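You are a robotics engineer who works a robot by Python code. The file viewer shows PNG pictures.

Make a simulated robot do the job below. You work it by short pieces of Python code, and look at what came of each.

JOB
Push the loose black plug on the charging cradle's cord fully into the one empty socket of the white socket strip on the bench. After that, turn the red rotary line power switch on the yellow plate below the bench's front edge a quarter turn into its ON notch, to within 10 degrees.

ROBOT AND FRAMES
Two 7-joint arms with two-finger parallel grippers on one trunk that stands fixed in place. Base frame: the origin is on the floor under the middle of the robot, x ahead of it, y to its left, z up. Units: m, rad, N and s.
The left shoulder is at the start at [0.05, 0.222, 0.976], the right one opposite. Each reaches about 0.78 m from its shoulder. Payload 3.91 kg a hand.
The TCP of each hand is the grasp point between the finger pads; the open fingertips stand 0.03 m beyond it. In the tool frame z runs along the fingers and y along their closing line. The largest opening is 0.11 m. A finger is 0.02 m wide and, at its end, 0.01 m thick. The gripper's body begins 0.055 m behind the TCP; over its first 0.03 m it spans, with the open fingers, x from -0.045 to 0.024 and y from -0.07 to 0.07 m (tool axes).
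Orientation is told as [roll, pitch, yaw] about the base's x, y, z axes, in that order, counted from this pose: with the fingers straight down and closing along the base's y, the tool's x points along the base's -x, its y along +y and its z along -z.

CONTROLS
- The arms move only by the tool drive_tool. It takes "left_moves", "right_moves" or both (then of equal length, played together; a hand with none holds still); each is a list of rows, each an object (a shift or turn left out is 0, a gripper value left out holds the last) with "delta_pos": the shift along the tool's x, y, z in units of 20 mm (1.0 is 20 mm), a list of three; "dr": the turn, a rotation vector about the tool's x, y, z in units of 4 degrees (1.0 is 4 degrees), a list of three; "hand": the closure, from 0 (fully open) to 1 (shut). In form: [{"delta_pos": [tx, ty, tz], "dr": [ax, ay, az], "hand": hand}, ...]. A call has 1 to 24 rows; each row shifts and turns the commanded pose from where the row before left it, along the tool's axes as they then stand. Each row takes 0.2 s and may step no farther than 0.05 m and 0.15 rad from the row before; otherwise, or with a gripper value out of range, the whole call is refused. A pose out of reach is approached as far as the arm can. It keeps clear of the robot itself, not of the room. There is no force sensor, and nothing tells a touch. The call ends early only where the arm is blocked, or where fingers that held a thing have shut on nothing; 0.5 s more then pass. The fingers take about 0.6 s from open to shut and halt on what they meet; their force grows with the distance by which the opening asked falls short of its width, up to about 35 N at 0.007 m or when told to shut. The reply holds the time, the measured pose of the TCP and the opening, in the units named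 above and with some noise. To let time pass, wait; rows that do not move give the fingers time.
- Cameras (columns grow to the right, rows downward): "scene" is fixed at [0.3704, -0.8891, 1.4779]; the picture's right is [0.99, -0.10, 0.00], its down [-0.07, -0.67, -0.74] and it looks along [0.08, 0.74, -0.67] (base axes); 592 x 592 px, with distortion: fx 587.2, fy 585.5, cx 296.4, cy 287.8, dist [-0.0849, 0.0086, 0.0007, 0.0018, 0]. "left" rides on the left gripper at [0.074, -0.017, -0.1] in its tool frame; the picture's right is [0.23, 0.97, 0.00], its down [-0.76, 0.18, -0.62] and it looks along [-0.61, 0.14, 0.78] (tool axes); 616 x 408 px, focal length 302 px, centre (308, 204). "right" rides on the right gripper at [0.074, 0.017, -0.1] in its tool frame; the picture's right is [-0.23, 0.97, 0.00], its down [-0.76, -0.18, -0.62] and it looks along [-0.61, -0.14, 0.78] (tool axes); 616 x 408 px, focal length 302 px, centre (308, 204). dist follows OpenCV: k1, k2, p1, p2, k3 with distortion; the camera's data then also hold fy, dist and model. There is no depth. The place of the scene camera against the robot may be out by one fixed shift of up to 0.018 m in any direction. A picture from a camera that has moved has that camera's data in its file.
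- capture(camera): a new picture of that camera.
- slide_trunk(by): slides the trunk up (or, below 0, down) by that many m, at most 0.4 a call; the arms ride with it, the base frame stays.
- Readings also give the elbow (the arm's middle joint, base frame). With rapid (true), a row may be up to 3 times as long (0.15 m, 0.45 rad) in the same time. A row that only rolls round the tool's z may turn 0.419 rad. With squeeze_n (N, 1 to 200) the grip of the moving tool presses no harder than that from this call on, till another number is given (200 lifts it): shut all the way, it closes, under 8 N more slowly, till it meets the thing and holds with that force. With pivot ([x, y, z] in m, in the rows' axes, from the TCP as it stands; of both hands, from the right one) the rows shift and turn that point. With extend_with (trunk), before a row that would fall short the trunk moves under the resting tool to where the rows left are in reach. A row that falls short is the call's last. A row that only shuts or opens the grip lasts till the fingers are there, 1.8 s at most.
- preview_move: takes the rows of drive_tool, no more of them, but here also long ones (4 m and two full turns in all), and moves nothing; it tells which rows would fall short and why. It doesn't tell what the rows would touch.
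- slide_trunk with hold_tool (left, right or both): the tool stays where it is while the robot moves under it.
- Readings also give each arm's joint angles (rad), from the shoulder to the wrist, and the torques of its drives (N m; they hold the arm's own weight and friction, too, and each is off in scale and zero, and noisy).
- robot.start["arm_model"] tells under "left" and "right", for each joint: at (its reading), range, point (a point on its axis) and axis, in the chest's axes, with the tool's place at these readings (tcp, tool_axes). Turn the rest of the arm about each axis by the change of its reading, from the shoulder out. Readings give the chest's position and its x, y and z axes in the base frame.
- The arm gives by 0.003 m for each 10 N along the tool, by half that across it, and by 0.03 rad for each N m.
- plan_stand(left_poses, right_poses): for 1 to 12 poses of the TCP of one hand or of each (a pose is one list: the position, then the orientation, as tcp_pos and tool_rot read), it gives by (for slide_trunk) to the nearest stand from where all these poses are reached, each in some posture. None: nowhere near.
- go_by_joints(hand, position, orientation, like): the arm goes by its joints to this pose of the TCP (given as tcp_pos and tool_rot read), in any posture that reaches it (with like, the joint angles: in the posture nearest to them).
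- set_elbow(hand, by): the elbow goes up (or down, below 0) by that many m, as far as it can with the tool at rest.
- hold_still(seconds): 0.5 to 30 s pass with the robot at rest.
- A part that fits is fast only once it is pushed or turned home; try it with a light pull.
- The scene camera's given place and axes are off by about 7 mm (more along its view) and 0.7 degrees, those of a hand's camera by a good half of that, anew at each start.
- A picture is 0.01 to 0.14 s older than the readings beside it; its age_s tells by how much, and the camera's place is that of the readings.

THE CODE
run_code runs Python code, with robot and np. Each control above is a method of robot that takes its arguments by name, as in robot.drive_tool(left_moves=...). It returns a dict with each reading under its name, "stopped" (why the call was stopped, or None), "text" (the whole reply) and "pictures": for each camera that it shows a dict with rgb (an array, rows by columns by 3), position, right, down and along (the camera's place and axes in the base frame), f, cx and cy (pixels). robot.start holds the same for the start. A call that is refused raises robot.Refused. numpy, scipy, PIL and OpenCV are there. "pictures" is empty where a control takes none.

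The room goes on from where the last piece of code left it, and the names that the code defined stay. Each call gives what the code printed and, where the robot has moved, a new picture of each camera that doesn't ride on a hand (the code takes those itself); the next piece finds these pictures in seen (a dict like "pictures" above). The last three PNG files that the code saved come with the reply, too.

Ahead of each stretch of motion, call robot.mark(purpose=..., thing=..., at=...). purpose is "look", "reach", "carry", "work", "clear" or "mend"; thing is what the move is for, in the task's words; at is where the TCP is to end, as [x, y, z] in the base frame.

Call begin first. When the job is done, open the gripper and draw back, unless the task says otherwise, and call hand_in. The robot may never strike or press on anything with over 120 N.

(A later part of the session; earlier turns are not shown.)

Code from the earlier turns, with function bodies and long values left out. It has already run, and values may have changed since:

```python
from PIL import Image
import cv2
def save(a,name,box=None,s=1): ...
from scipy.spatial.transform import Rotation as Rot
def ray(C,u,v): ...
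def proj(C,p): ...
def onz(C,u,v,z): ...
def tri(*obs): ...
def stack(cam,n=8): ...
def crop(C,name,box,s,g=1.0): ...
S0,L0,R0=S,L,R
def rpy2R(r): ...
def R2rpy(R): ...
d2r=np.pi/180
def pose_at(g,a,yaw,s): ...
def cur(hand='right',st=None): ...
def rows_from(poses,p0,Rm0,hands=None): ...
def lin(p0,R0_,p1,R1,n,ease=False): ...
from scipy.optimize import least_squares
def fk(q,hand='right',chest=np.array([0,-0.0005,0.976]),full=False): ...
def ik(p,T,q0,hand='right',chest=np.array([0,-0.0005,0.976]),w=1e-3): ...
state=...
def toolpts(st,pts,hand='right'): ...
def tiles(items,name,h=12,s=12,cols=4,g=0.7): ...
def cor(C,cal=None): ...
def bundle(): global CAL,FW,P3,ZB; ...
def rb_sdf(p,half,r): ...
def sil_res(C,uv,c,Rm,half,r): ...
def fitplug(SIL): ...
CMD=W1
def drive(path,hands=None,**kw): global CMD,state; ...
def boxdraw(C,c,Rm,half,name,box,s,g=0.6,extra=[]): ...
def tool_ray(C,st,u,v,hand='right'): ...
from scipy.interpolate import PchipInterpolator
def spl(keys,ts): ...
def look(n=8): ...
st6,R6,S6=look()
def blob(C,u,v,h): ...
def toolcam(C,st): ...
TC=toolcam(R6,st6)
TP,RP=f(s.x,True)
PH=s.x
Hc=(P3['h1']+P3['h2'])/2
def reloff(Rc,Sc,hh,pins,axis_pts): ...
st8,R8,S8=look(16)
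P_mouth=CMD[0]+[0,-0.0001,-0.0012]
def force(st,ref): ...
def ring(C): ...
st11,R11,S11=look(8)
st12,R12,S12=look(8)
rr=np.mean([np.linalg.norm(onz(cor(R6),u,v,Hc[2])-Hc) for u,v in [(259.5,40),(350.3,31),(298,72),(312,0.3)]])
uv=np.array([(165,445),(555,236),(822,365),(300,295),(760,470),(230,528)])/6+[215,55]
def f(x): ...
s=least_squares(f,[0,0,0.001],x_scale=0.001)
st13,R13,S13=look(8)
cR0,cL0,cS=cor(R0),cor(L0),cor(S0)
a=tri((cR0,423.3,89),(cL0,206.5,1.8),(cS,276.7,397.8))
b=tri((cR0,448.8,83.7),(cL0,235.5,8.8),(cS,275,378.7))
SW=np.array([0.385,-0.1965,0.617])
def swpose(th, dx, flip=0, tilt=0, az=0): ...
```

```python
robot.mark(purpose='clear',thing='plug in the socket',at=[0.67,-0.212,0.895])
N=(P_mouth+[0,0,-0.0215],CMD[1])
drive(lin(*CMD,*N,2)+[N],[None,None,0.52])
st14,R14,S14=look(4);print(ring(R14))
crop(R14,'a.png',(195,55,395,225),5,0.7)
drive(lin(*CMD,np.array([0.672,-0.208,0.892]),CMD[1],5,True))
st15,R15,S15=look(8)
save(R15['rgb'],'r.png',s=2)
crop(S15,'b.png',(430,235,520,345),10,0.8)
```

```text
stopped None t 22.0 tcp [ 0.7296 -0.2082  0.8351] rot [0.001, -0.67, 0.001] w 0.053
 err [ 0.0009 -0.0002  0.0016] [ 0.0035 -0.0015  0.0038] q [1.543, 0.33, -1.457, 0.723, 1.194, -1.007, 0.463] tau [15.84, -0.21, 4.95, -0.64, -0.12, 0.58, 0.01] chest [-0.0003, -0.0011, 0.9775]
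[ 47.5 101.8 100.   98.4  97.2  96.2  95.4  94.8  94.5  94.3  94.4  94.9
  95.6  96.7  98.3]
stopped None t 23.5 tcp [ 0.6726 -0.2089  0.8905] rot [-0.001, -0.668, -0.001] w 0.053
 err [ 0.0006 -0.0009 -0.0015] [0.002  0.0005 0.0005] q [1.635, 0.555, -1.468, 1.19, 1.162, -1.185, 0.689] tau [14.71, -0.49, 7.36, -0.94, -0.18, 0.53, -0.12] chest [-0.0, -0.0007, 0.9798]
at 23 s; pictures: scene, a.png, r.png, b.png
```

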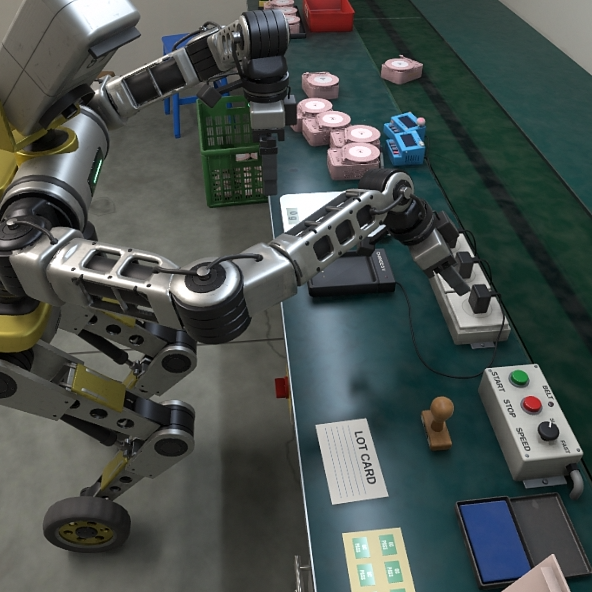

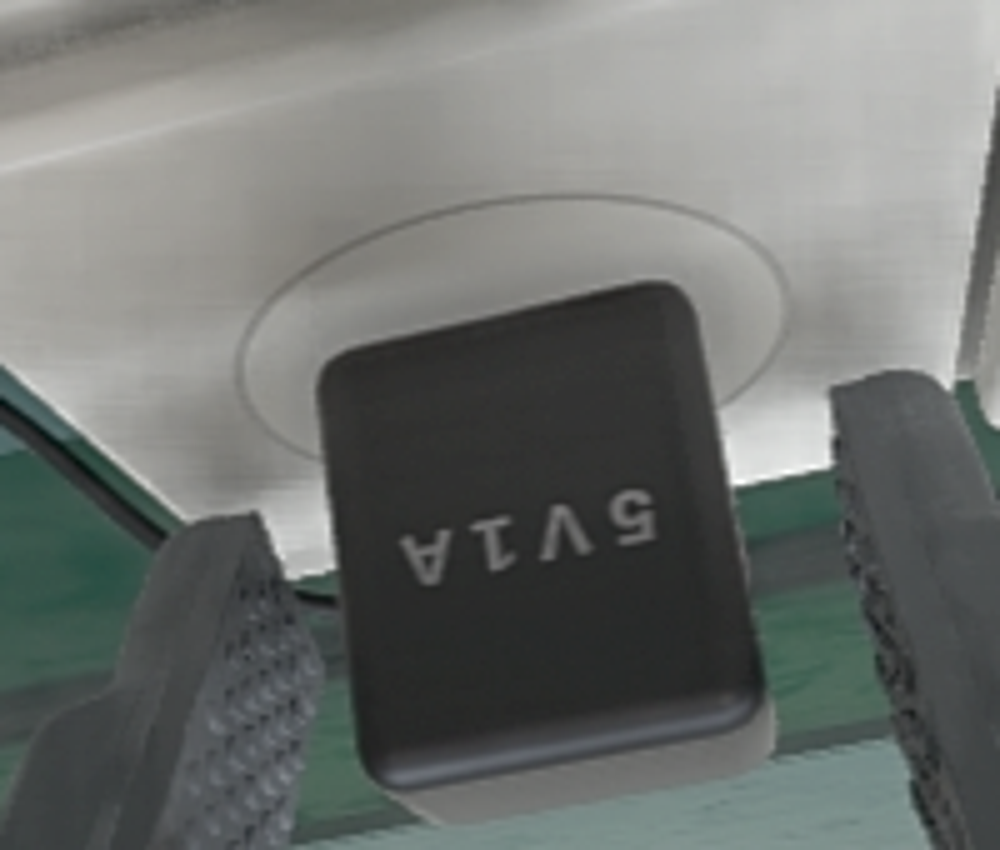

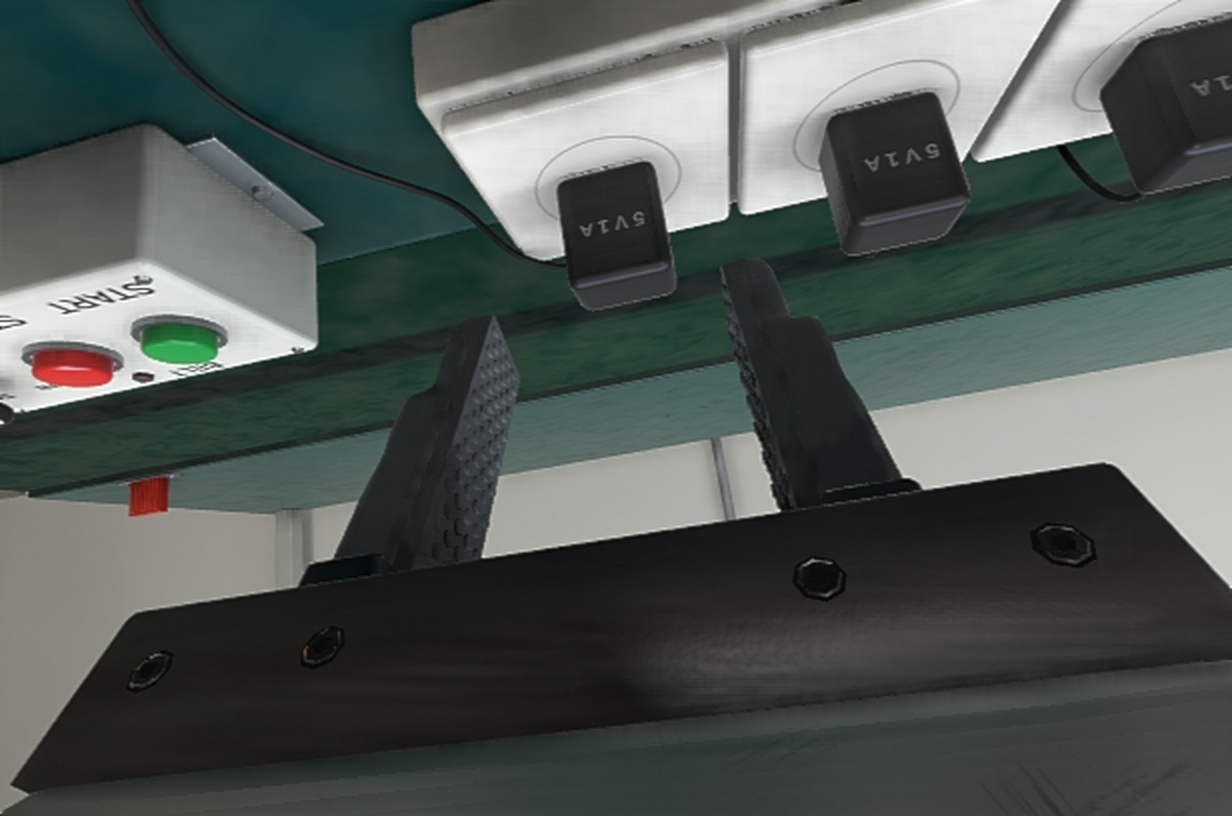

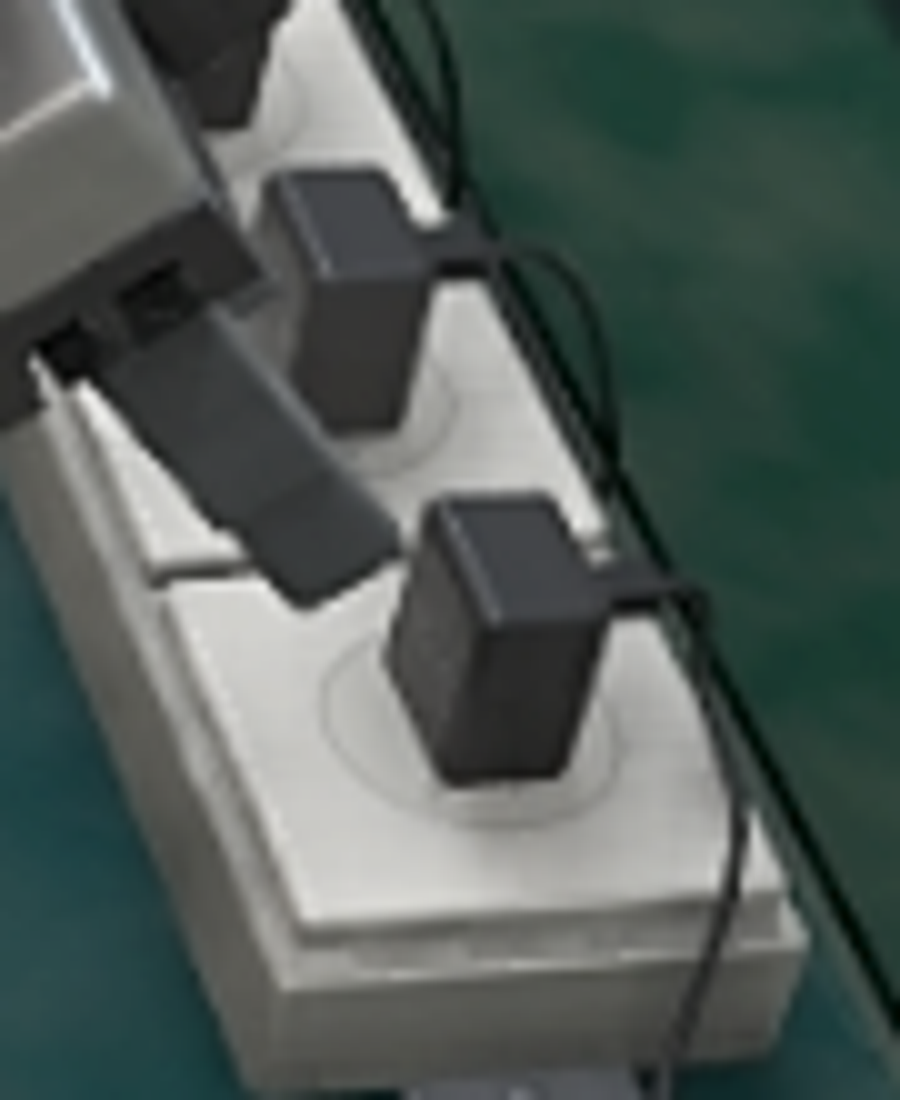

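```python
cR=cor(R15)
# rectify the plugs' front faces onto their common plane
ys=np.arange(-0.24,-0.09,0.000125);zs_=np.arange(0.845,0.785,-0.000125)
Y,Z=np.meshgrid(ys,zs_);uv=proj(cR,np.stack([np.full(Y.size,Hc[0]-0.012),Y.ravel(),Z.ravel()],1))-0.5
im=cv2.remap((255*(R15['rgb']/255.)**0.6).astype(np.uint8),uv[:,0].reshape(Y.shape).astype(np.float32),uv[:,1].reshape(Y.shape).astype(np.float32),cv2.INTER_CUBIC)
im[::40,::4]=[255,0,0];Image.fromarray(im).save('a.png')
SW=np.array([0.3885,-0.1975,0.606])
from scipy.spatial.transform import RotationSpline
def spl2(keys,ts):
    f=PchipInterpolator(ts,np.array([k[0] for k in keys]));rs=RotationSpline(ts,Rot.from_matrix([k[1] for k in keys]))
    t=np.arange(1,ts[-1]+1);return list(zip(f(t),rs(t).as_matrix()))
def TT(pitch,yaw,roll):  # roll about the tool's own z
    return rpy2R([0,-pitch*d2r,yaw*d2r])@Rot.from_euler('z',roll*d2r).as_matrix()
print(TT(90,0,-90),swpose(0,0)[1])
def chk(path,p0=None):
    rows=rows_from(path,*(p0 or CMD));print('max step',max(np.linalg.norm(r['delta_pos'])*0.02 for r in rows),max(np.linalg.norm(r['dr'])*4*d2r for r in rows))
    print(robot.preview_move(right_moves=rows)['text'])
keys=[CMD,(np.array([0.46,-0.27,0.87]),TT(30,10,-15)),(np.array([0.335,-0.29,0.78]),TT(38,15,-45)),(np.array([0.32,-0.23,0.66]),TT(70,10,-78)),(np.array([0.33,-0.1975,0.606]),TT(90,0,-90))]
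path=spl2(keys,[0,6,12,19,23]);chk(path)
q=np.array(state['right_joint angles'])
for p,T in path:
    q,e=ik(p,T,q);print(p,q.round(2),round(e,4),fk(q,full=True)[2][[3,5]].ravel().round(2))
```

```text
[[-0. -0.  1.]
 [-1.  0.  0.]
 [-0. -1. -0.]] [[ 0.  0.  1.]
 [-1.  0.  0.]
 [ 0. -1.  0.]]
max step 0.043776133717467046 0.11546562591641753
right hand would fall short: row 11, 12, 13, 14, 15, 16, 17, 18, 19, 20, 21, 22, 23 (row 11: joint 4 at its end (1 is at the shoulder); short by 0.012 m and 0.052 rad; the last pose is in reach with the trunk moved by -0.15 m; with extend_with the robot looks for a place from which the rows are in reach)
[ 0.6304 -0.2215  0.8912] [ 1.65  0.7  -1.47  1.41  1.18 -1.24  0.69] 0.0 [ 0.29 -0.4   1.    0.52 -0.22  1.04]
[ 0.5908 -0.2341  0.8889] [ 1.65  0.82 -1.46  1.6   1.22 -1.28  0.67] 0.0 [ 0.27 -0.43  1.    0.48 -0.24  1.04]
[ 0.5537 -0.2456  0.8854] [ 1.65  0.93 -1.46  1.75  1.26 -1.3   0.64] 0.0 [ 0.24 -0.45  0.99  0.45 -0.25  1.04]
[ 0.5193 -0.2556  0.8809] [ 1.66  1.04 -1.46  1.88  1.29 -1.32  0.59] 0.0 [ 0.22 -0.47  0.99  0.42 -0.27  1.04]
[ 0.488  -0.2638  0.8757] [ 1.66  1.13 -1.45  1.99  1.33 -1.33  0.54] 0.0 [ 0.19 -0.48  0.99  0.39 -0.28  1.04]
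[ 0.46 -0.27  0.87] [ 1.65  1.21 -1.45  2.09  1.35 -1.33  0.47] 0.0 [ 0.17 -0.49  0.99  0.37 -0.29  1.03]
[ 0.4331 -0.275   0.8615] [ 1.64  1.3  -1.46  2.19  1.35 -1.31  0.39] 0.0 [ 0.15 -0.5   0.99  0.34 -0.29  1.03]
[ 0.4061 -0.2797  0.8485] [ 1.62  1.4  -1.48  2.3   1.33 -1.26  0.31] 0.0 [ 0.12 -0.51  0.98  0.31 -0.3   1.01]
[ 0.3808 -0.2838  0.8326] [ 1.59  1.51 -1.51  2.4   1.29 -1.2   0.22] 0.0 [ 0.09 -0.52  0.98  0.29 -0.31  1.  ]
[ 0.3593 -0.2871  0.8149] [ 1.54  1.61 -1.55  2.48  1.2  -1.11  0.12] 0.0 [ 0.06 -0.52  0.98  0.26 -0.31  0.97]
[ 0.3434 -0.2892  0.7969] [ 1.49  1.68 -1.61  2.51  1.12 -1.    0.  ] 0.0061 [ 0.04 -0.52  0.98  0.24 -0.32  0.95]
[ 0.335 -0.29   0.78 ] [ 1.48  1.73 -1.71  2.51  1.02 -0.87 -0.11] 0.0128 [ 0.02 -0.52  0.98  0.24 -0.33  0.93]
[ 0.3313 -0.2877  0.7634] [ 1.61  1.77 -1.97  2.51  0.85 -0.76 -0.16] 0.0159 [ 0.01 -0.52  0.97  0.22 -0.33  0.9 ]
[ 0.328  -0.2815  0.746 ] [ 2.07  1.88 -2.52  2.51  0.65 -0.72 -0.28] 0.0169 [-0.01 -0.51  0.92  0.21 -0.33  0.87]
[ 0.3252 -0.2725  0.7281] [ 1.89  1.78 -2.57  2.51  0.14 -0.61  0.07] 0.0139 [ 0.01 -0.52  0.94  0.19 -0.32  0.84]
[ 0.323  -0.2618  0.7101] [ 1.66  1.61 -2.57  2.51 -0.41 -0.74  0.5 ] 0.0056 [ 0.05 -0.52  0.96  0.17 -0.3   0.81]
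[ 0.3214 -0.2504  0.6925] [ 1.49  1.43 -2.57  2.48 -0.69 -0.96  0.7 ] 0.0 [ 0.1  -0.52  0.95  0.16 -0.29  0.79]
[ 0.3203 -0.2394  0.6757] [ 1.32  1.25 -2.54  2.41 -0.85 -1.18  0.78] 0.0 [ 0.15 -0.5   0.93  0.15 -0.27  0.76]
[ 0.32 -0.23  0.66] [ 1.18  1.11 -2.5   2.32 -0.93 -1.37  0.79] 0.0 [ 0.18 -0.48  0.91  0.14 -0.26  0.73]
[ 0.3208 -0.2217  0.6454] [ 1.06  0.98 -2.45  2.22 -0.97 -1.54  0.78] 0.0 [ 0.2  -0.46  0.88  0.14 -0.25  0.69]
[ 0.3229 -0.2136  0.6316] [ 0.96  0.87 -2.4   2.11 -0.99 -1.67  0.75] 0.0 [ 0.21 -0.44  0.85  0.14 -0.23  0.67]
[ 0.3261 -0.2055  0.6185] [ 0.88  0.77 -2.36  1.99 -1.01 -1.78  0.73] 0.0 [ 0.21 -0.42  0.82  0.14 -0.21  0.64]
[ 0.33   -0.1975  0.606 ] [ 0.81  0.68 -2.32  1.86 -1.02 -1.87  0.71] 0.0 [ 0.21 -0.4   0.8   0.14 -0.2   0.61]
at 23 s; pictures: scene, a.png
```

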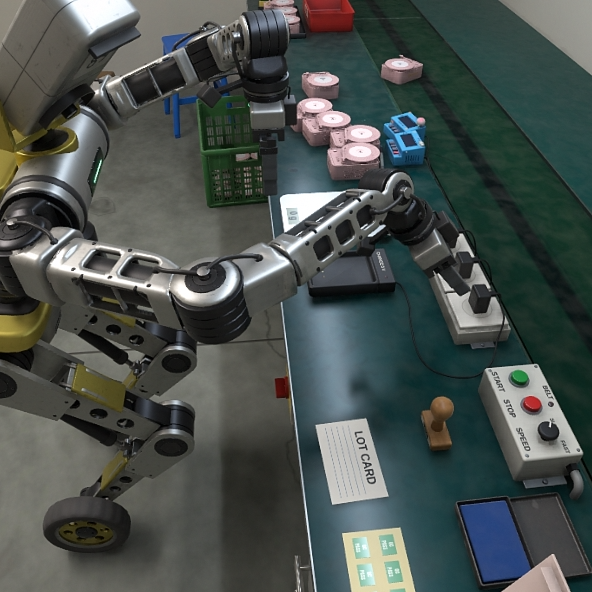

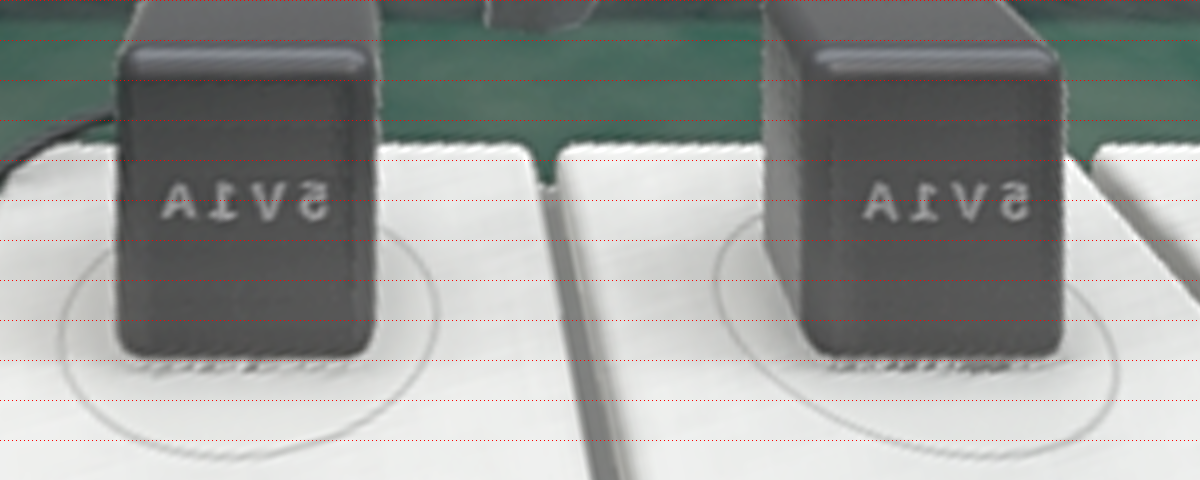

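```python
for u,v in [(172,428),(178,348)]:
    o,d=ray(cS,u,v);print([ (o+d*(z-o[2])/d[2]).round(2) for z in (0.35,0.4,0.45,0.5)])
for dz in (0.12,0.15):
    K1=(np.array([0.325,-0.30,0.775]),TT(28,28,-30))
    p1=spl2([CMD,(np.array([0.45,-0.27,0.865]),TT(28,14,-12)),K1],[0,6,11])
    up=np.array([0,0,dz])
    p2=spl2([K1,(np.array([0.32,-0.245,0.615])+up,TT(58,24,-58)),(np.array([0.335,-0.1975,0.606])+up,TT(90,0,-90))],[0,6,13])
    path=p1+p2;chk(path)
    pp=p1[1::2]+[K1]+p2+[(np.array([0.373,-0.1975,0.606])+up,TT(90,0,r)) for r in (-90,-60,-30,5)]
    print(robot.preview_move(right_moves=rows_from(pp,*CMD))['text'])
q=np.array(state['right_joint angles'])
for p,T in path:
    q,e=ik(p,T,q);print(p,q.round(2),round(e,4),fk(q,full=True)[2][[3,5]].ravel().round(2),(p+T@[0.074,0.017,-0.1]).round(2))
```

```text
[array([ 0.15, -0.09,  0.35]), array([ 0.16, -0.12,  0.4 ]), array([ 0.17, -0.16,  0.45]), array([ 0.18, -0.19,  0.5 ])]
[array([0.15, 0.16, 0.35]), array([0.16, 0.11, 0.4 ]), array([0.17, 0.07, 0.45]), array([0.18, 0.02, 0.5 ])]
max step 0.04433446308006075 0.12358787236491578
right hand would fall short: row 13, 14, 15, 16, 17, 18, 19, 20, 21, 22, 23, 24 (row 13: joint 4 at its end (1 is at the shoulder); short by 0.014 m and 0.122 rad; another posture of the arm reaches the last pose; with extend_with the robot looks for a place from which the rows are in reach)
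right hand would fall short: row 8, 9, 10, 11, 12, 13, 14, 15, 16, 17, 18, 19, 20, 21, 22, 23 (row 8: joint 4 at its end (1 is at the shoulder); short by 0.014 m and 0.122 rad; another posture of the arm reaches the last pose; with extend_with the robot looks for a place from which the rows are in reach)
max step 0.04433446308006075 0.12358787236491578
right hand would fall short: row 13, 14, 15, 16, 17, 18, 19, 20, 21, 22, 23, 24 (row 13: joint 4 at its end (1 is at the shoulder); short by 0.01 m and 0.105 rad; another posture of the arm reaches the last pose; with extend_with the robot looks for a place from which the rows are in reach)
right hand would fall short: row 8, 9, 10, 11, 12, 13, 14, 15, 16, 17, 18, 19, 20, 21, 22, 23 (row 8: joint 4 at its end (1 is at the shoulder); short by 0.012 m and 0.122 rad; another posture of the arm reaches the last pose; with extend_with the robot looks for a place from which the rows are in reach)
[ 0.6294 -0.2204  0.891 ] [ 1.65  0.69 -1.46  1.41  1.19 -1.24  0.69] 0.0 [ 0.29 -0.4   1.    0.52 -0.22  1.04] [ 0.51 -0.21  0.93]
[ 0.5889 -0.232   0.8883] [ 1.65  0.82 -1.46  1.6   1.23 -1.28  0.67] 0.0 [ 0.27 -0.43  1.    0.48 -0.24  1.04] [ 0.47 -0.23  0.93]
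[ 0.5506 -0.2429  0.884 ] [ 1.65  0.93 -1.45  1.75  1.28 -1.31  0.63] 0.0 [ 0.24 -0.45  0.99  0.45 -0.25  1.04] [ 0.43 -0.25  0.93]
[ 0.5146 -0.2529  0.8785] [ 1.65  1.04 -1.45  1.88  1.33 -1.33  0.58] 0.0 [ 0.22 -0.47  0.99  0.42 -0.27  1.04] [ 0.4  -0.26  0.93]
[ 0.481  -0.2619  0.8721] [ 1.65  1.14 -1.45  2.    1.37 -1.33  0.52] 0.0 [ 0.19 -0.48  0.99  0.39 -0.28  1.04] [ 0.37 -0.28  0.92]
[ 0.45  -0.27   0.865] [ 1.64  1.24 -1.45  2.1   1.4  -1.33  0.44] 0.0 [ 0.17 -0.5   0.99  0.36 -0.29  1.03] [ 0.34 -0.3   0.92]
[ 0.4211 -0.2773  0.8548] [ 1.63  1.34 -1.45  2.2   1.42 -1.3   0.33] 0.0 [ 0.14 -0.51  0.98  0.34 -0.3   1.02] [ 0.31 -0.31  0.91]
[ 0.394  -0.284   0.8396] [ 1.6   1.45 -1.47  2.29  1.42 -1.24  0.21] 0.0 [ 0.11 -0.52  0.98  0.31 -0.31  1.01] [ 0.29 -0.33  0.89]
[ 0.3688 -0.2902  0.8205] [ 1.56  1.55 -1.51  2.37  1.4  -1.17  0.08] 0.0 [ 0.08 -0.52  0.98  0.29 -0.32  0.99] [ 0.27 -0.34  0.87]
[ 0.3458 -0.2955  0.7986] [ 1.52  1.65 -1.56  2.43  1.36 -1.08 -0.07] 0.0 [ 0.05 -0.52  0.98  0.26 -0.33  0.97] [ 0.25 -0.36  0.85]
[ 0.325 -0.3    0.775] [ 1.46  1.73 -1.63  2.47  1.32 -0.99 -0.22] 0.0 [ 0.02 -0.52  0.98  0.25 -0.34  0.94] [ 0.24 -0.37  0.83]
[ 0.3231 -0.2899  0.7732] [ 1.45  1.76 -1.67  2.51  1.19 -0.88 -0.23] 0.0022 [ 0.01 -0.52  0.98  0.23 -0.34  0.93] [ 0.23 -0.37  0.82]
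[ 0.3217 -0.2801  0.7714] [ 1.48  1.79 -1.77  2.51  1.13 -0.75 -0.31] 0.0111 [ 0.01 -0.52  0.98  0.23 -0.34  0.92] [ 0.23 -0.36  0.81]
[ 0.3208 -0.2707  0.7697] [ 1.67  1.83 -2.02  2.51  1.05 -0.65 -0.41] 0.0172 [-0.01 -0.52  0.96  0.22 -0.34  0.9 ] [ 0.23 -0.36  0.8 ]
[ 0.3203 -0.2617  0.7681] [ 2.11  1.97 -2.45  2.51  1.02 -0.67 -0.63] 0.0211 [-0.03 -0.5   0.91  0.21 -0.34  0.89] [ 0.24 -0.35  0.79]
[ 0.3201 -0.2531  0.7665] [ 2.15  2.04 -2.57  2.51  0.92 -0.57 -0.72] 0.0236 [-0.05 -0.49  0.89  0.2  -0.34  0.87] [ 0.24 -0.35  0.78]
[ 0.32  -0.245  0.765] [ 1.99  1.95 -2.57  2.51  0.47 -0.37 -0.39] 0.0258 [-0.03 -0.5   0.92  0.19 -0.33  0.85] [ 0.24 -0.34  0.77]
[ 0.3204 -0.2373  0.7636] [ 1.8   1.8  -2.57  2.51 -0.44 -0.39  0.43] 0.0281 [-0.   -0.51  0.95  0.18 -0.32  0.83] [ 0.24 -0.33  0.77]
[ 0.3214 -0.2298  0.7622] [ 1.63  1.62 -2.57  2.51 -0.87 -0.69  0.76] 0.029 [ 0.05 -0.52  0.96  0.17 -0.3   0.81] [ 0.24 -0.32  0.76]
[ 0.3232 -0.2227  0.7608] [ 1.49  1.4  -2.57  2.51 -0.97 -1.05  0.77] 0.0269 [ 0.11 -0.51  0.95  0.16 -0.28  0.79] [ 0.24 -0.31  0.76]
[ 0.3254 -0.2158  0.7595] [ 1.4   1.2  -2.57  2.51 -0.96 -1.39  0.7 ] 0.0208 [ 0.16 -0.5   0.94  0.15 -0.25  0.78] [ 0.23 -0.3   0.75]
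[ 0.3282 -0.2093  0.7583] [ 1.35  1.02 -2.57  2.51 -0.92 -1.67  0.62] 0.0108 [ 0.21 -0.47  0.92  0.14 -0.23  0.78] [ 0.23 -0.29  0.75]
[ 0.3314 -0.2032  0.7571] [ 1.28  0.93 -2.51  2.5  -0.92 -1.82  0.52] 0.0 [ 0.23 -0.45  0.91  0.14 -0.21  0.77] [ 0.23 -0.28  0.74]
[ 0.335  -0.1975  0.756 ] [ 1.22  0.84 -2.46  2.43 -0.96 -1.95  0.45] 0.0 [ 0.24 -0.44  0.89  0.15 -0.2   0.76] [ 0.24 -0.27  0.74]
at 23 s; pictures: scene
```

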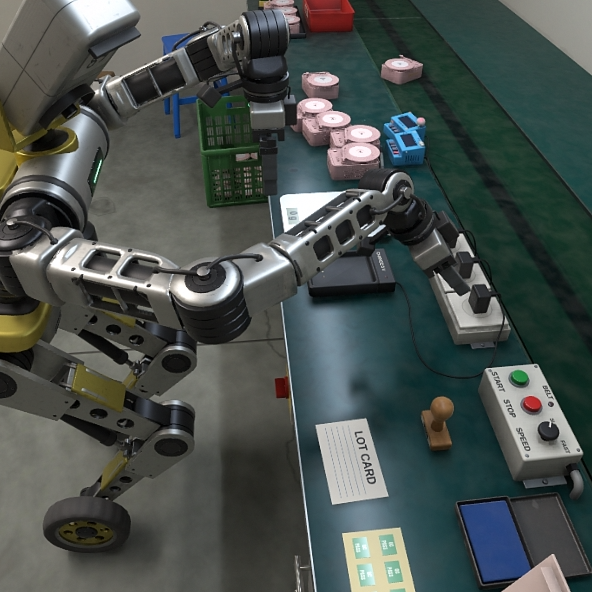

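```python
SH=np.array([0.05,-0.2222,0.978])
def wp(w,T): return (SH+np.array(w)+0.19*T[:,2],T)
cands={}
for dz in (0.0,0.06,0.10,0.14):
  for name,(a,b) in {'A':(wp([0.18,-0.18,-0.05],TT(32,30,-30)),wp([0.11,-0.15,-0.21],TT(62,32,-60))),'B':(wp([0.22,-0.14,-0.03],TT(18,25,-20)),wp([0.15,-0.11,-0.21],TT(45,28,-55)))}.items():
    up=np.array([0,0,dz])
    p1=spl2([CMD,(np.array([0.45,-0.28,0.865]),TT(28,14,-12)),a],[0,3,6])
    p2=spl2([a,b,(np.array([0.335,-0.1975,0.606])+up,TT(90,0,-90))],[0,6,12])
    pp=p1+p2+[(np.array([0.373,-0.1975,0.606])+up,TT(90,0,r)) for r in (-90,-60,-30,5)]
    print(dz,name,a[0],b[0],robot.preview_move(right_moves=rows_from(pp,*CMD))['text'])
```

```text
0.0 A [ 0.3172 -0.3519  0.7669] [ 0.3023 -0.2833  0.6788] right hand would fall short: row 18, 19, 20, 21, 22 (row 18: the arm would meet the robot's body; short by 0.02 m and 0.122 rad; the last pose is in reach with the trunk moved by -0.1 m; with extend_with the robot looks for a place from which the rows are in reach)
0.0 B [ 0.3232 -0.3374  0.7673] [ 0.3186 -0.2691  0.6336] right hand would fall short: row 18, 19, 20, 21, 22 (row 18: the arm would meet the robot's body; short by 0.016 m and 0.209 rad; the last pose is in reach with the trunk moved by -0.1 m; with extend_with the robot looks for a place from which the rows are in reach)
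0.06 A [ 0.3172 -0.3519  0.7669] [ 0.3023 -0.2833  0.6788] every row is in reach
0.06 B [ 0.3232 -0.3374  0.7673] [ 0.3186 -0.2691  0.6336] every row is in reach
0.1 A [ 0.3172 -0.3519  0.7669] [ 0.3023 -0.2833  0.6788] every row is in reach
0.1 B [ 0.3232 -0.3374  0.7673] [ 0.3186 -0.2691  0.6336] every row is in reach
0.14 A [ 0.3172 -0.3519  0.7669] [ 0.3023 -0.2833  0.6788] every row is in reach
0.14 B [ 0.3232 -0.3374  0.7673] [ 0.3186 -0.2691  0.6336] every row is in reach
at 23 s; pictures: scene
```

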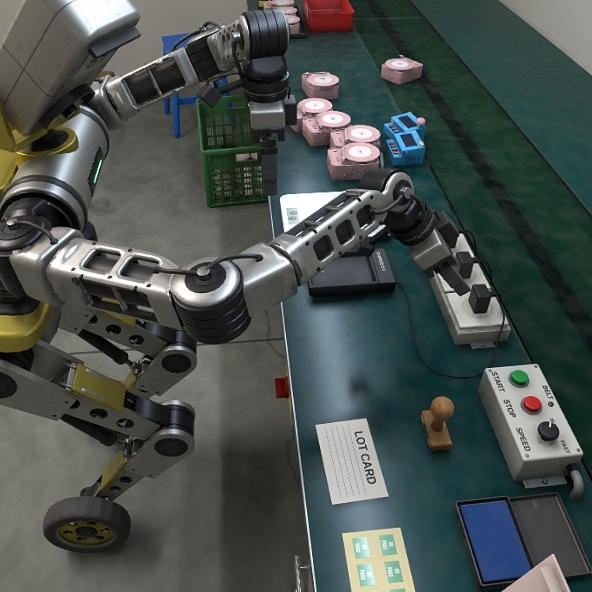

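```python
HP=np.array([[x,y,z] for x in(-0.012,0.012) for y in(-0.045,0.045) for z in(0.03,-0.02)]+[[x,y,z] for x in(-0.05,0.03) for y in(-0.07,0.07) for z in(-0.055,-0.12)]+[[x,y,z] for x in(0.06,0.1) for y in(-0.005,0.04) for z in(-0.085,-0.13)])
def clear(path,dz=0):
    out=[]
    for p,T in path:
        P=p+HP@T.T-[0,0,dz];out.append(np.hypot(np.maximum(0.404-P[:,0],0),np.maximum(P[:,2]-0.76,0)).min())
    return np.round(out,3)
a=wp([0.19,-0.17,-0.03],TT(32,28,-30));b=wp([0.11,-0.16,-0.185],TT(68,30,-65))
path=spl2([CMD,(np.array([0.45,-0.28,0.865]),TT(28,14,-12)),a,b],[0,6,11,19])
print(a[0],b[0],clear(path));chk(path)
up=np.array([0,0,0.1]);pre=(np.array([0.335,-0.1975,0.606]),TT(90,0,-90))
pp=path[::2]+lin(*b,pre[0]+up,pre[1],8)+[(np.array([0.373,-0.1975,0.606])+up,TT(90,0,r)) for r in (-90,-60,-30,5)]
print(robot.preview_move(right_moves=rows_from(pp,*CMD))['text'])
```

```text
[ 0.3289 -0.3449  0.7869] [ 0.3126 -0.2941  0.7218] [0.099 0.095 0.09  0.083 0.076 0.069 0.057 0.052 0.036 0.031 0.028 0.027
 0.028 0.03  0.033 0.036 0.037 0.039 0.041]
max step 0.04447919030392645 0.1155615522164355
every row is in reach
every row is in reach
at 23 s; pictures: scene
```

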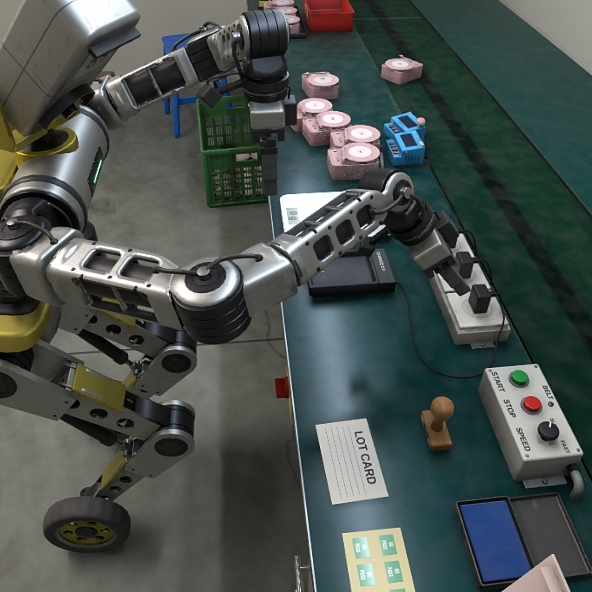

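```python
a=wp([0.185,-0.172,-0.022],TT(32,28,-30))
path=spl2([CMD,(np.array([0.45,-0.28,0.878]),TT(28,14,-12)),a,b],[0,6,11,19])
print(clear(path))
t=robot.preview_move(right_moves=rows_from(path,*CMD))['text'];print(t)
if 'every row' in t:
    robot.mark(purpose='reach',thing='red rotary line power switch',at=[0.373,-0.1975,0.606])
    drive(path,[None]*3+[0.56,0.6,0.64]+[None]*13)
    if state['stopped'] is None:
        pb=cur()[0]
        state=robot.slide_trunk(by=-0.1);print(state['text'])
        CMD=(CMD[0]-[0,0,0.1],CMD[1])
    st16,R16,S16=look(8);save(R16['rgb'],'r.png',s=2)
```

```text
[0.099 0.097 0.094 0.09  0.086 0.082 0.072 0.066 0.048 0.041 0.037 0.034
 0.032 0.033 0.035 0.036 0.038 0.039 0.041]
every row is in reach
stopped None t 27.7 tcp [ 0.3132 -0.2937  0.7238] rot [-1.155, -0.399, 1.923] w 0.0402
 err [0.0006 0.0004 0.002 ] [-0.0023 -0.0043  0.0002] q [1.761, 2.014, -2.553, 2.332, 0.99, 0.105, -1.232] tau [-0.11, -1.56, 5.18, 1.45, 0.04, 1.22, -0.02] chest [0.0003, 0.0001, 0.9769]
time_s: 29.4
left_tcp_pos: [0.3967, -0.0694, 0.9261]
left_tool_rot: [0.002, -0.001, -0.002]
left_gripper_width: 0.1101
left_joint angles: [1.977, -0.066, -1.265, 1.155, -1.285, 1.97, -1.799]
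left_joint torques: [11.68, 2.74, 5.44, -1.54, 0.05, -0.09, 0.06]
left_elbow: [0.3177, 0.1829, 0.9963]
right_tcp_pos: [0.3126, -0.2931, 0.6235]
right_tool_rot: [-1.151, -0.403, 1.922]
right_gripper_width: 0.0402
right_joint angles: [1.758, 2.018, -2.543, 2.339, 0.97, 0.093, -1.208]
right_joint torques: [0.76, -1.6, 4.71, 1.31, -0.01, 1.3, -0.15]
right_elbow: [-0.0658, -0.4963, 0.8374]
trunk travel left (down, up): [-0.118, 0.364]
chest position: [-0.0006, 0.0, 0.8755]
chest axes: [[1.0, 0.0, 0.0], [0.0, 1.0, 0.0], [0.0, 0.0, 1.0]]
at 29 s; pictures: scene, r.png
```

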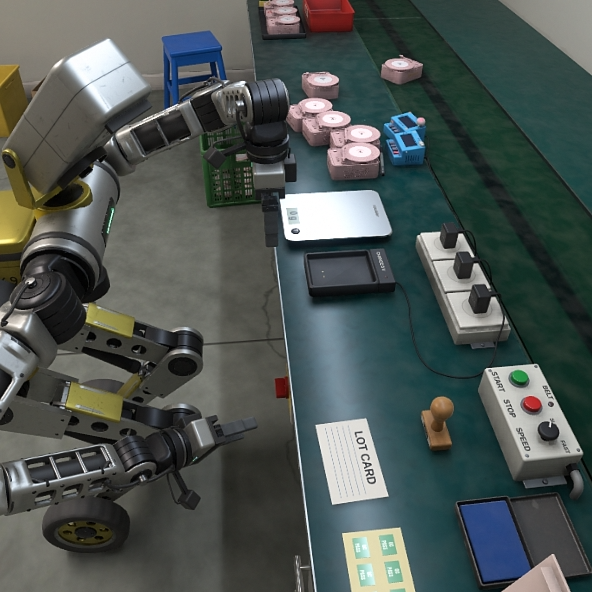

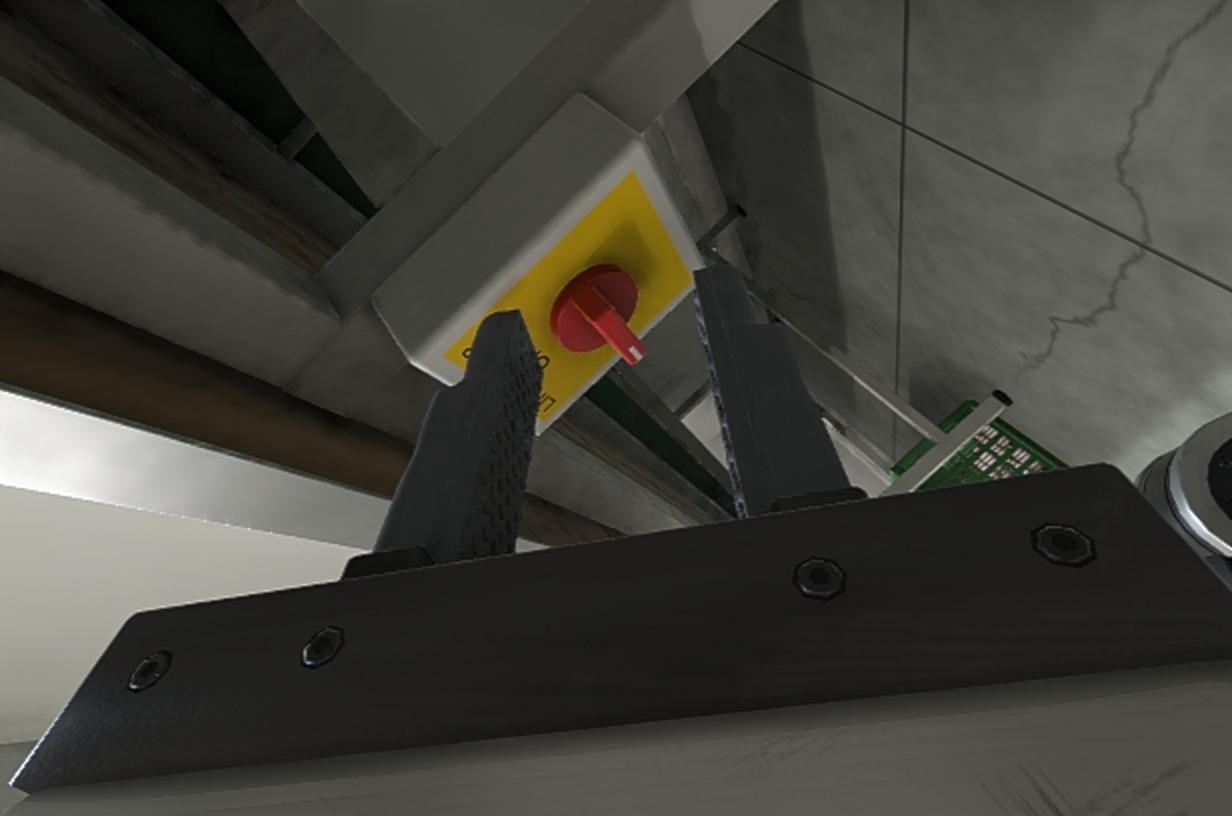

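```python
cR=cor(R16)
crop(R16,'a.png',(260,115,340,195),12,0.7)
print(tri((cR,221,177.5),(cR0,422,116.8),(cL0,183.3,21.8)),tri((cR,316.7,85),(cR0,407,96.5),(cL0,202,12.5)))
print(proj(cR,[[0.3888,-0.2186,0.606],[0.3882,-0.1767,0.606]]))
chk(lin(*CMD,*pre,8)+[(np.array([0.373,-0.1975,0.606]),TT(90,0,r)) for r in (-90,-60,-30,5)])
```

```text
(array([ 0.4127, -0.2364,  0.6632]), [0.003, 0.0009, 0.0024]) (array([ 0.4122, -0.2371,  0.5656]), [0.0025, 0.0015, 0.001])
[[307.2069 155.5064]
 [326.4477 178.9443]]
max step 0.037999999999999985 0.6108652381980153
right hand would fall short: row 8, 9, 10, 11, 12 (row 8: the arm would meet the robot's body; short by 0.005 m and 0.035 rad; another posture of the arm reaches the last pose; with extend_with the robot looks for a place from which the rows are in reach)
at 29 s; pictures: scene, a.png
```

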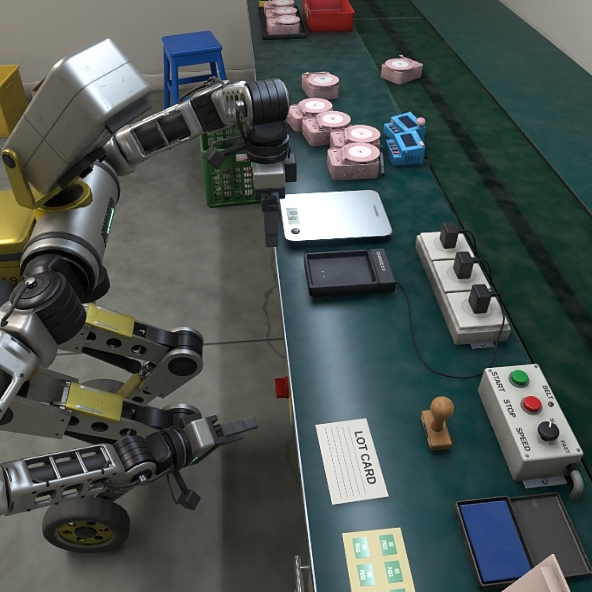

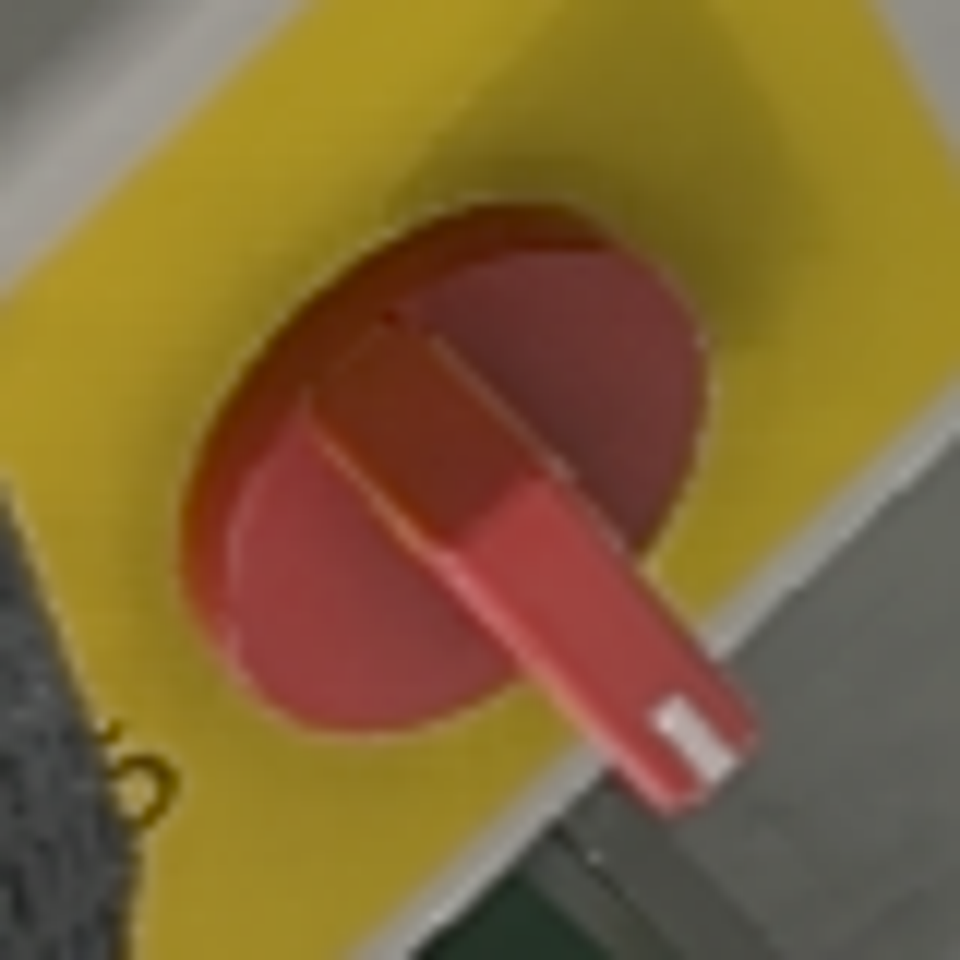

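```python
def onx(C,u,v,x):
    o,d=ray(C,u,v);return o+d*(x-o[0])/d[0]
c4=np.array([(445,555),(535,470),(668,820),(765,732)])/12+[260,115]
a_=tri((cR,*c4[0]),(cR0,423.3,89),(cL0,206.5,1.8),(cS,276.7,397.3));b_=tri((cR,*c4[2]),(cR0,448.8,83.7),(cL0,235.5,8.8),(cS,275,378.7));print(a_,b_)
Q=np.array([onx(cR,u,v,0.389) for u,v in c4]);print(Q,Q.mean(0))
for x in (0.345,0.352,0.358):
    pre=(np.array([x,-0.1965,0.609]),TT(90,0,-90))
    chk(lin(*CMD,*pre,8)+[(np.array([0.373,-0.1965,0.609]),TT(90,0,r)) for r in (-90,-70,-50,-30,-10,5)]+[(np.array([0.35,-0.1965,0.609]),TT(90,0,0))])
```

```text
(array([ 0.3883, -0.2199,  0.6121]), [0.003, 0.0024, 0.0023, 0.0023]) (array([ 0.3883, -0.1783,  0.6137]), [0.0032, 0.0021, 0.0018, 0.0014])
[[ 0.389  -0.2218  0.6145]
 [ 0.389  -0.2217  0.6069]
 [ 0.389  -0.1822  0.6155]
 [ 0.389  -0.1819  0.6061]] [ 0.389  -0.2019  0.6107]
max step 0.02800000000000003 0.3490658503988661
right hand would fall short: row 8, 15 (row 8: the arm would meet the robot's body; short by 0.004 m and 0.035 rad; the last pose is in reach with the trunk moved by -0.05 m; with extend_with the robot looks for a place from which the rows are in reach)
max step 0.023000000000000024 0.3490658503988661
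right hand would fall short: row 8, 15 (row 8: the arm would meet the robot's body; short by 0.003 m and 0.017 rad; the last pose is in reach with the trunk moved by -0.05 m; with extend_with the robot looks for a place from which the rows are in reach)
max step 0.023000000000000024 0.3490658503988661
right hand would fall short: row 15 (row 15: the arm would meet the robot's body; short by 0.012 m and 0.052 rad; the last pose is in reach with the trunk moved by -0.05 m; with extend_with the robot looks for a place from which the rows are in reach)
at 29 s; pictures: scene
```

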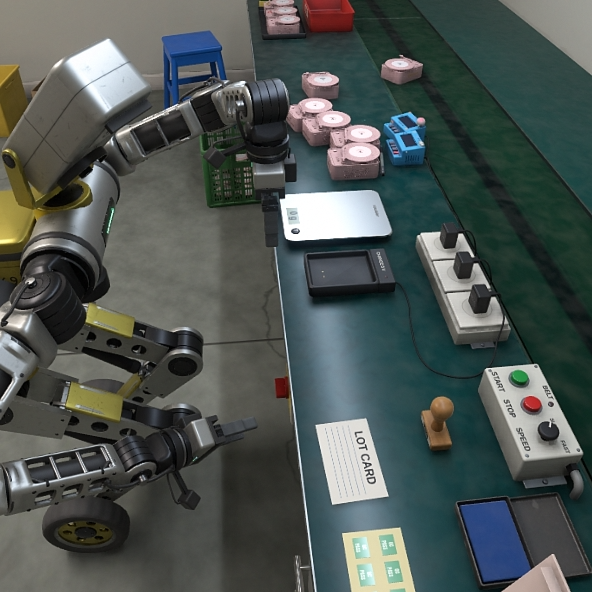

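```python
pre=(np.array([0.352,-0.202,0.610]),TT(90,7,-90))
path=lin(*CMD,*pre,8,True)
chk(path+[(np.array([0.373,-0.199,0.610]),TT(90,0,r)) for r in (-90,-70,-50,-30,-10,5)]+[(np.array([0.348,-0.201,0.61]),TT(88,10,0)),(np.array([0.31,-0.25,0.63]),TT(75,28,0))])
t=robot.preview_move(right_moves=rows_from(path,*CMD))['text']
if 'every row' in t:
    drive(path)
    st17,R17,S17=look(8);save(R17['rgb'],'r.png',s=2);crop(R17,'a.png',(230,90,370,230),8,0.7)
    crop(S17,'b.png',(210,345,320,435),9,0.7)
```

```text
max step 0.06515366451704767 0.3869779308543464
every row is in reach
stopped None t 31.5 tcp [ 0.3502 -0.2018  0.6112] rot [-1.568, -0.002, 1.696] w 0.0402
 err [-0.0018  0.0002  0.0012] [0.0016 0.003  0.003 ] q [0.944, 1.021, -2.19, 2.255, 2.0, 1.555, -2.632] tau [5.92, 2.79, 3.8, 2.04, -0.6, 0.51, -0.16] chest [-0.0006, 0.0, 0.8756]
at 32 s; pictures: scene, r.png, a.png, b.png
```

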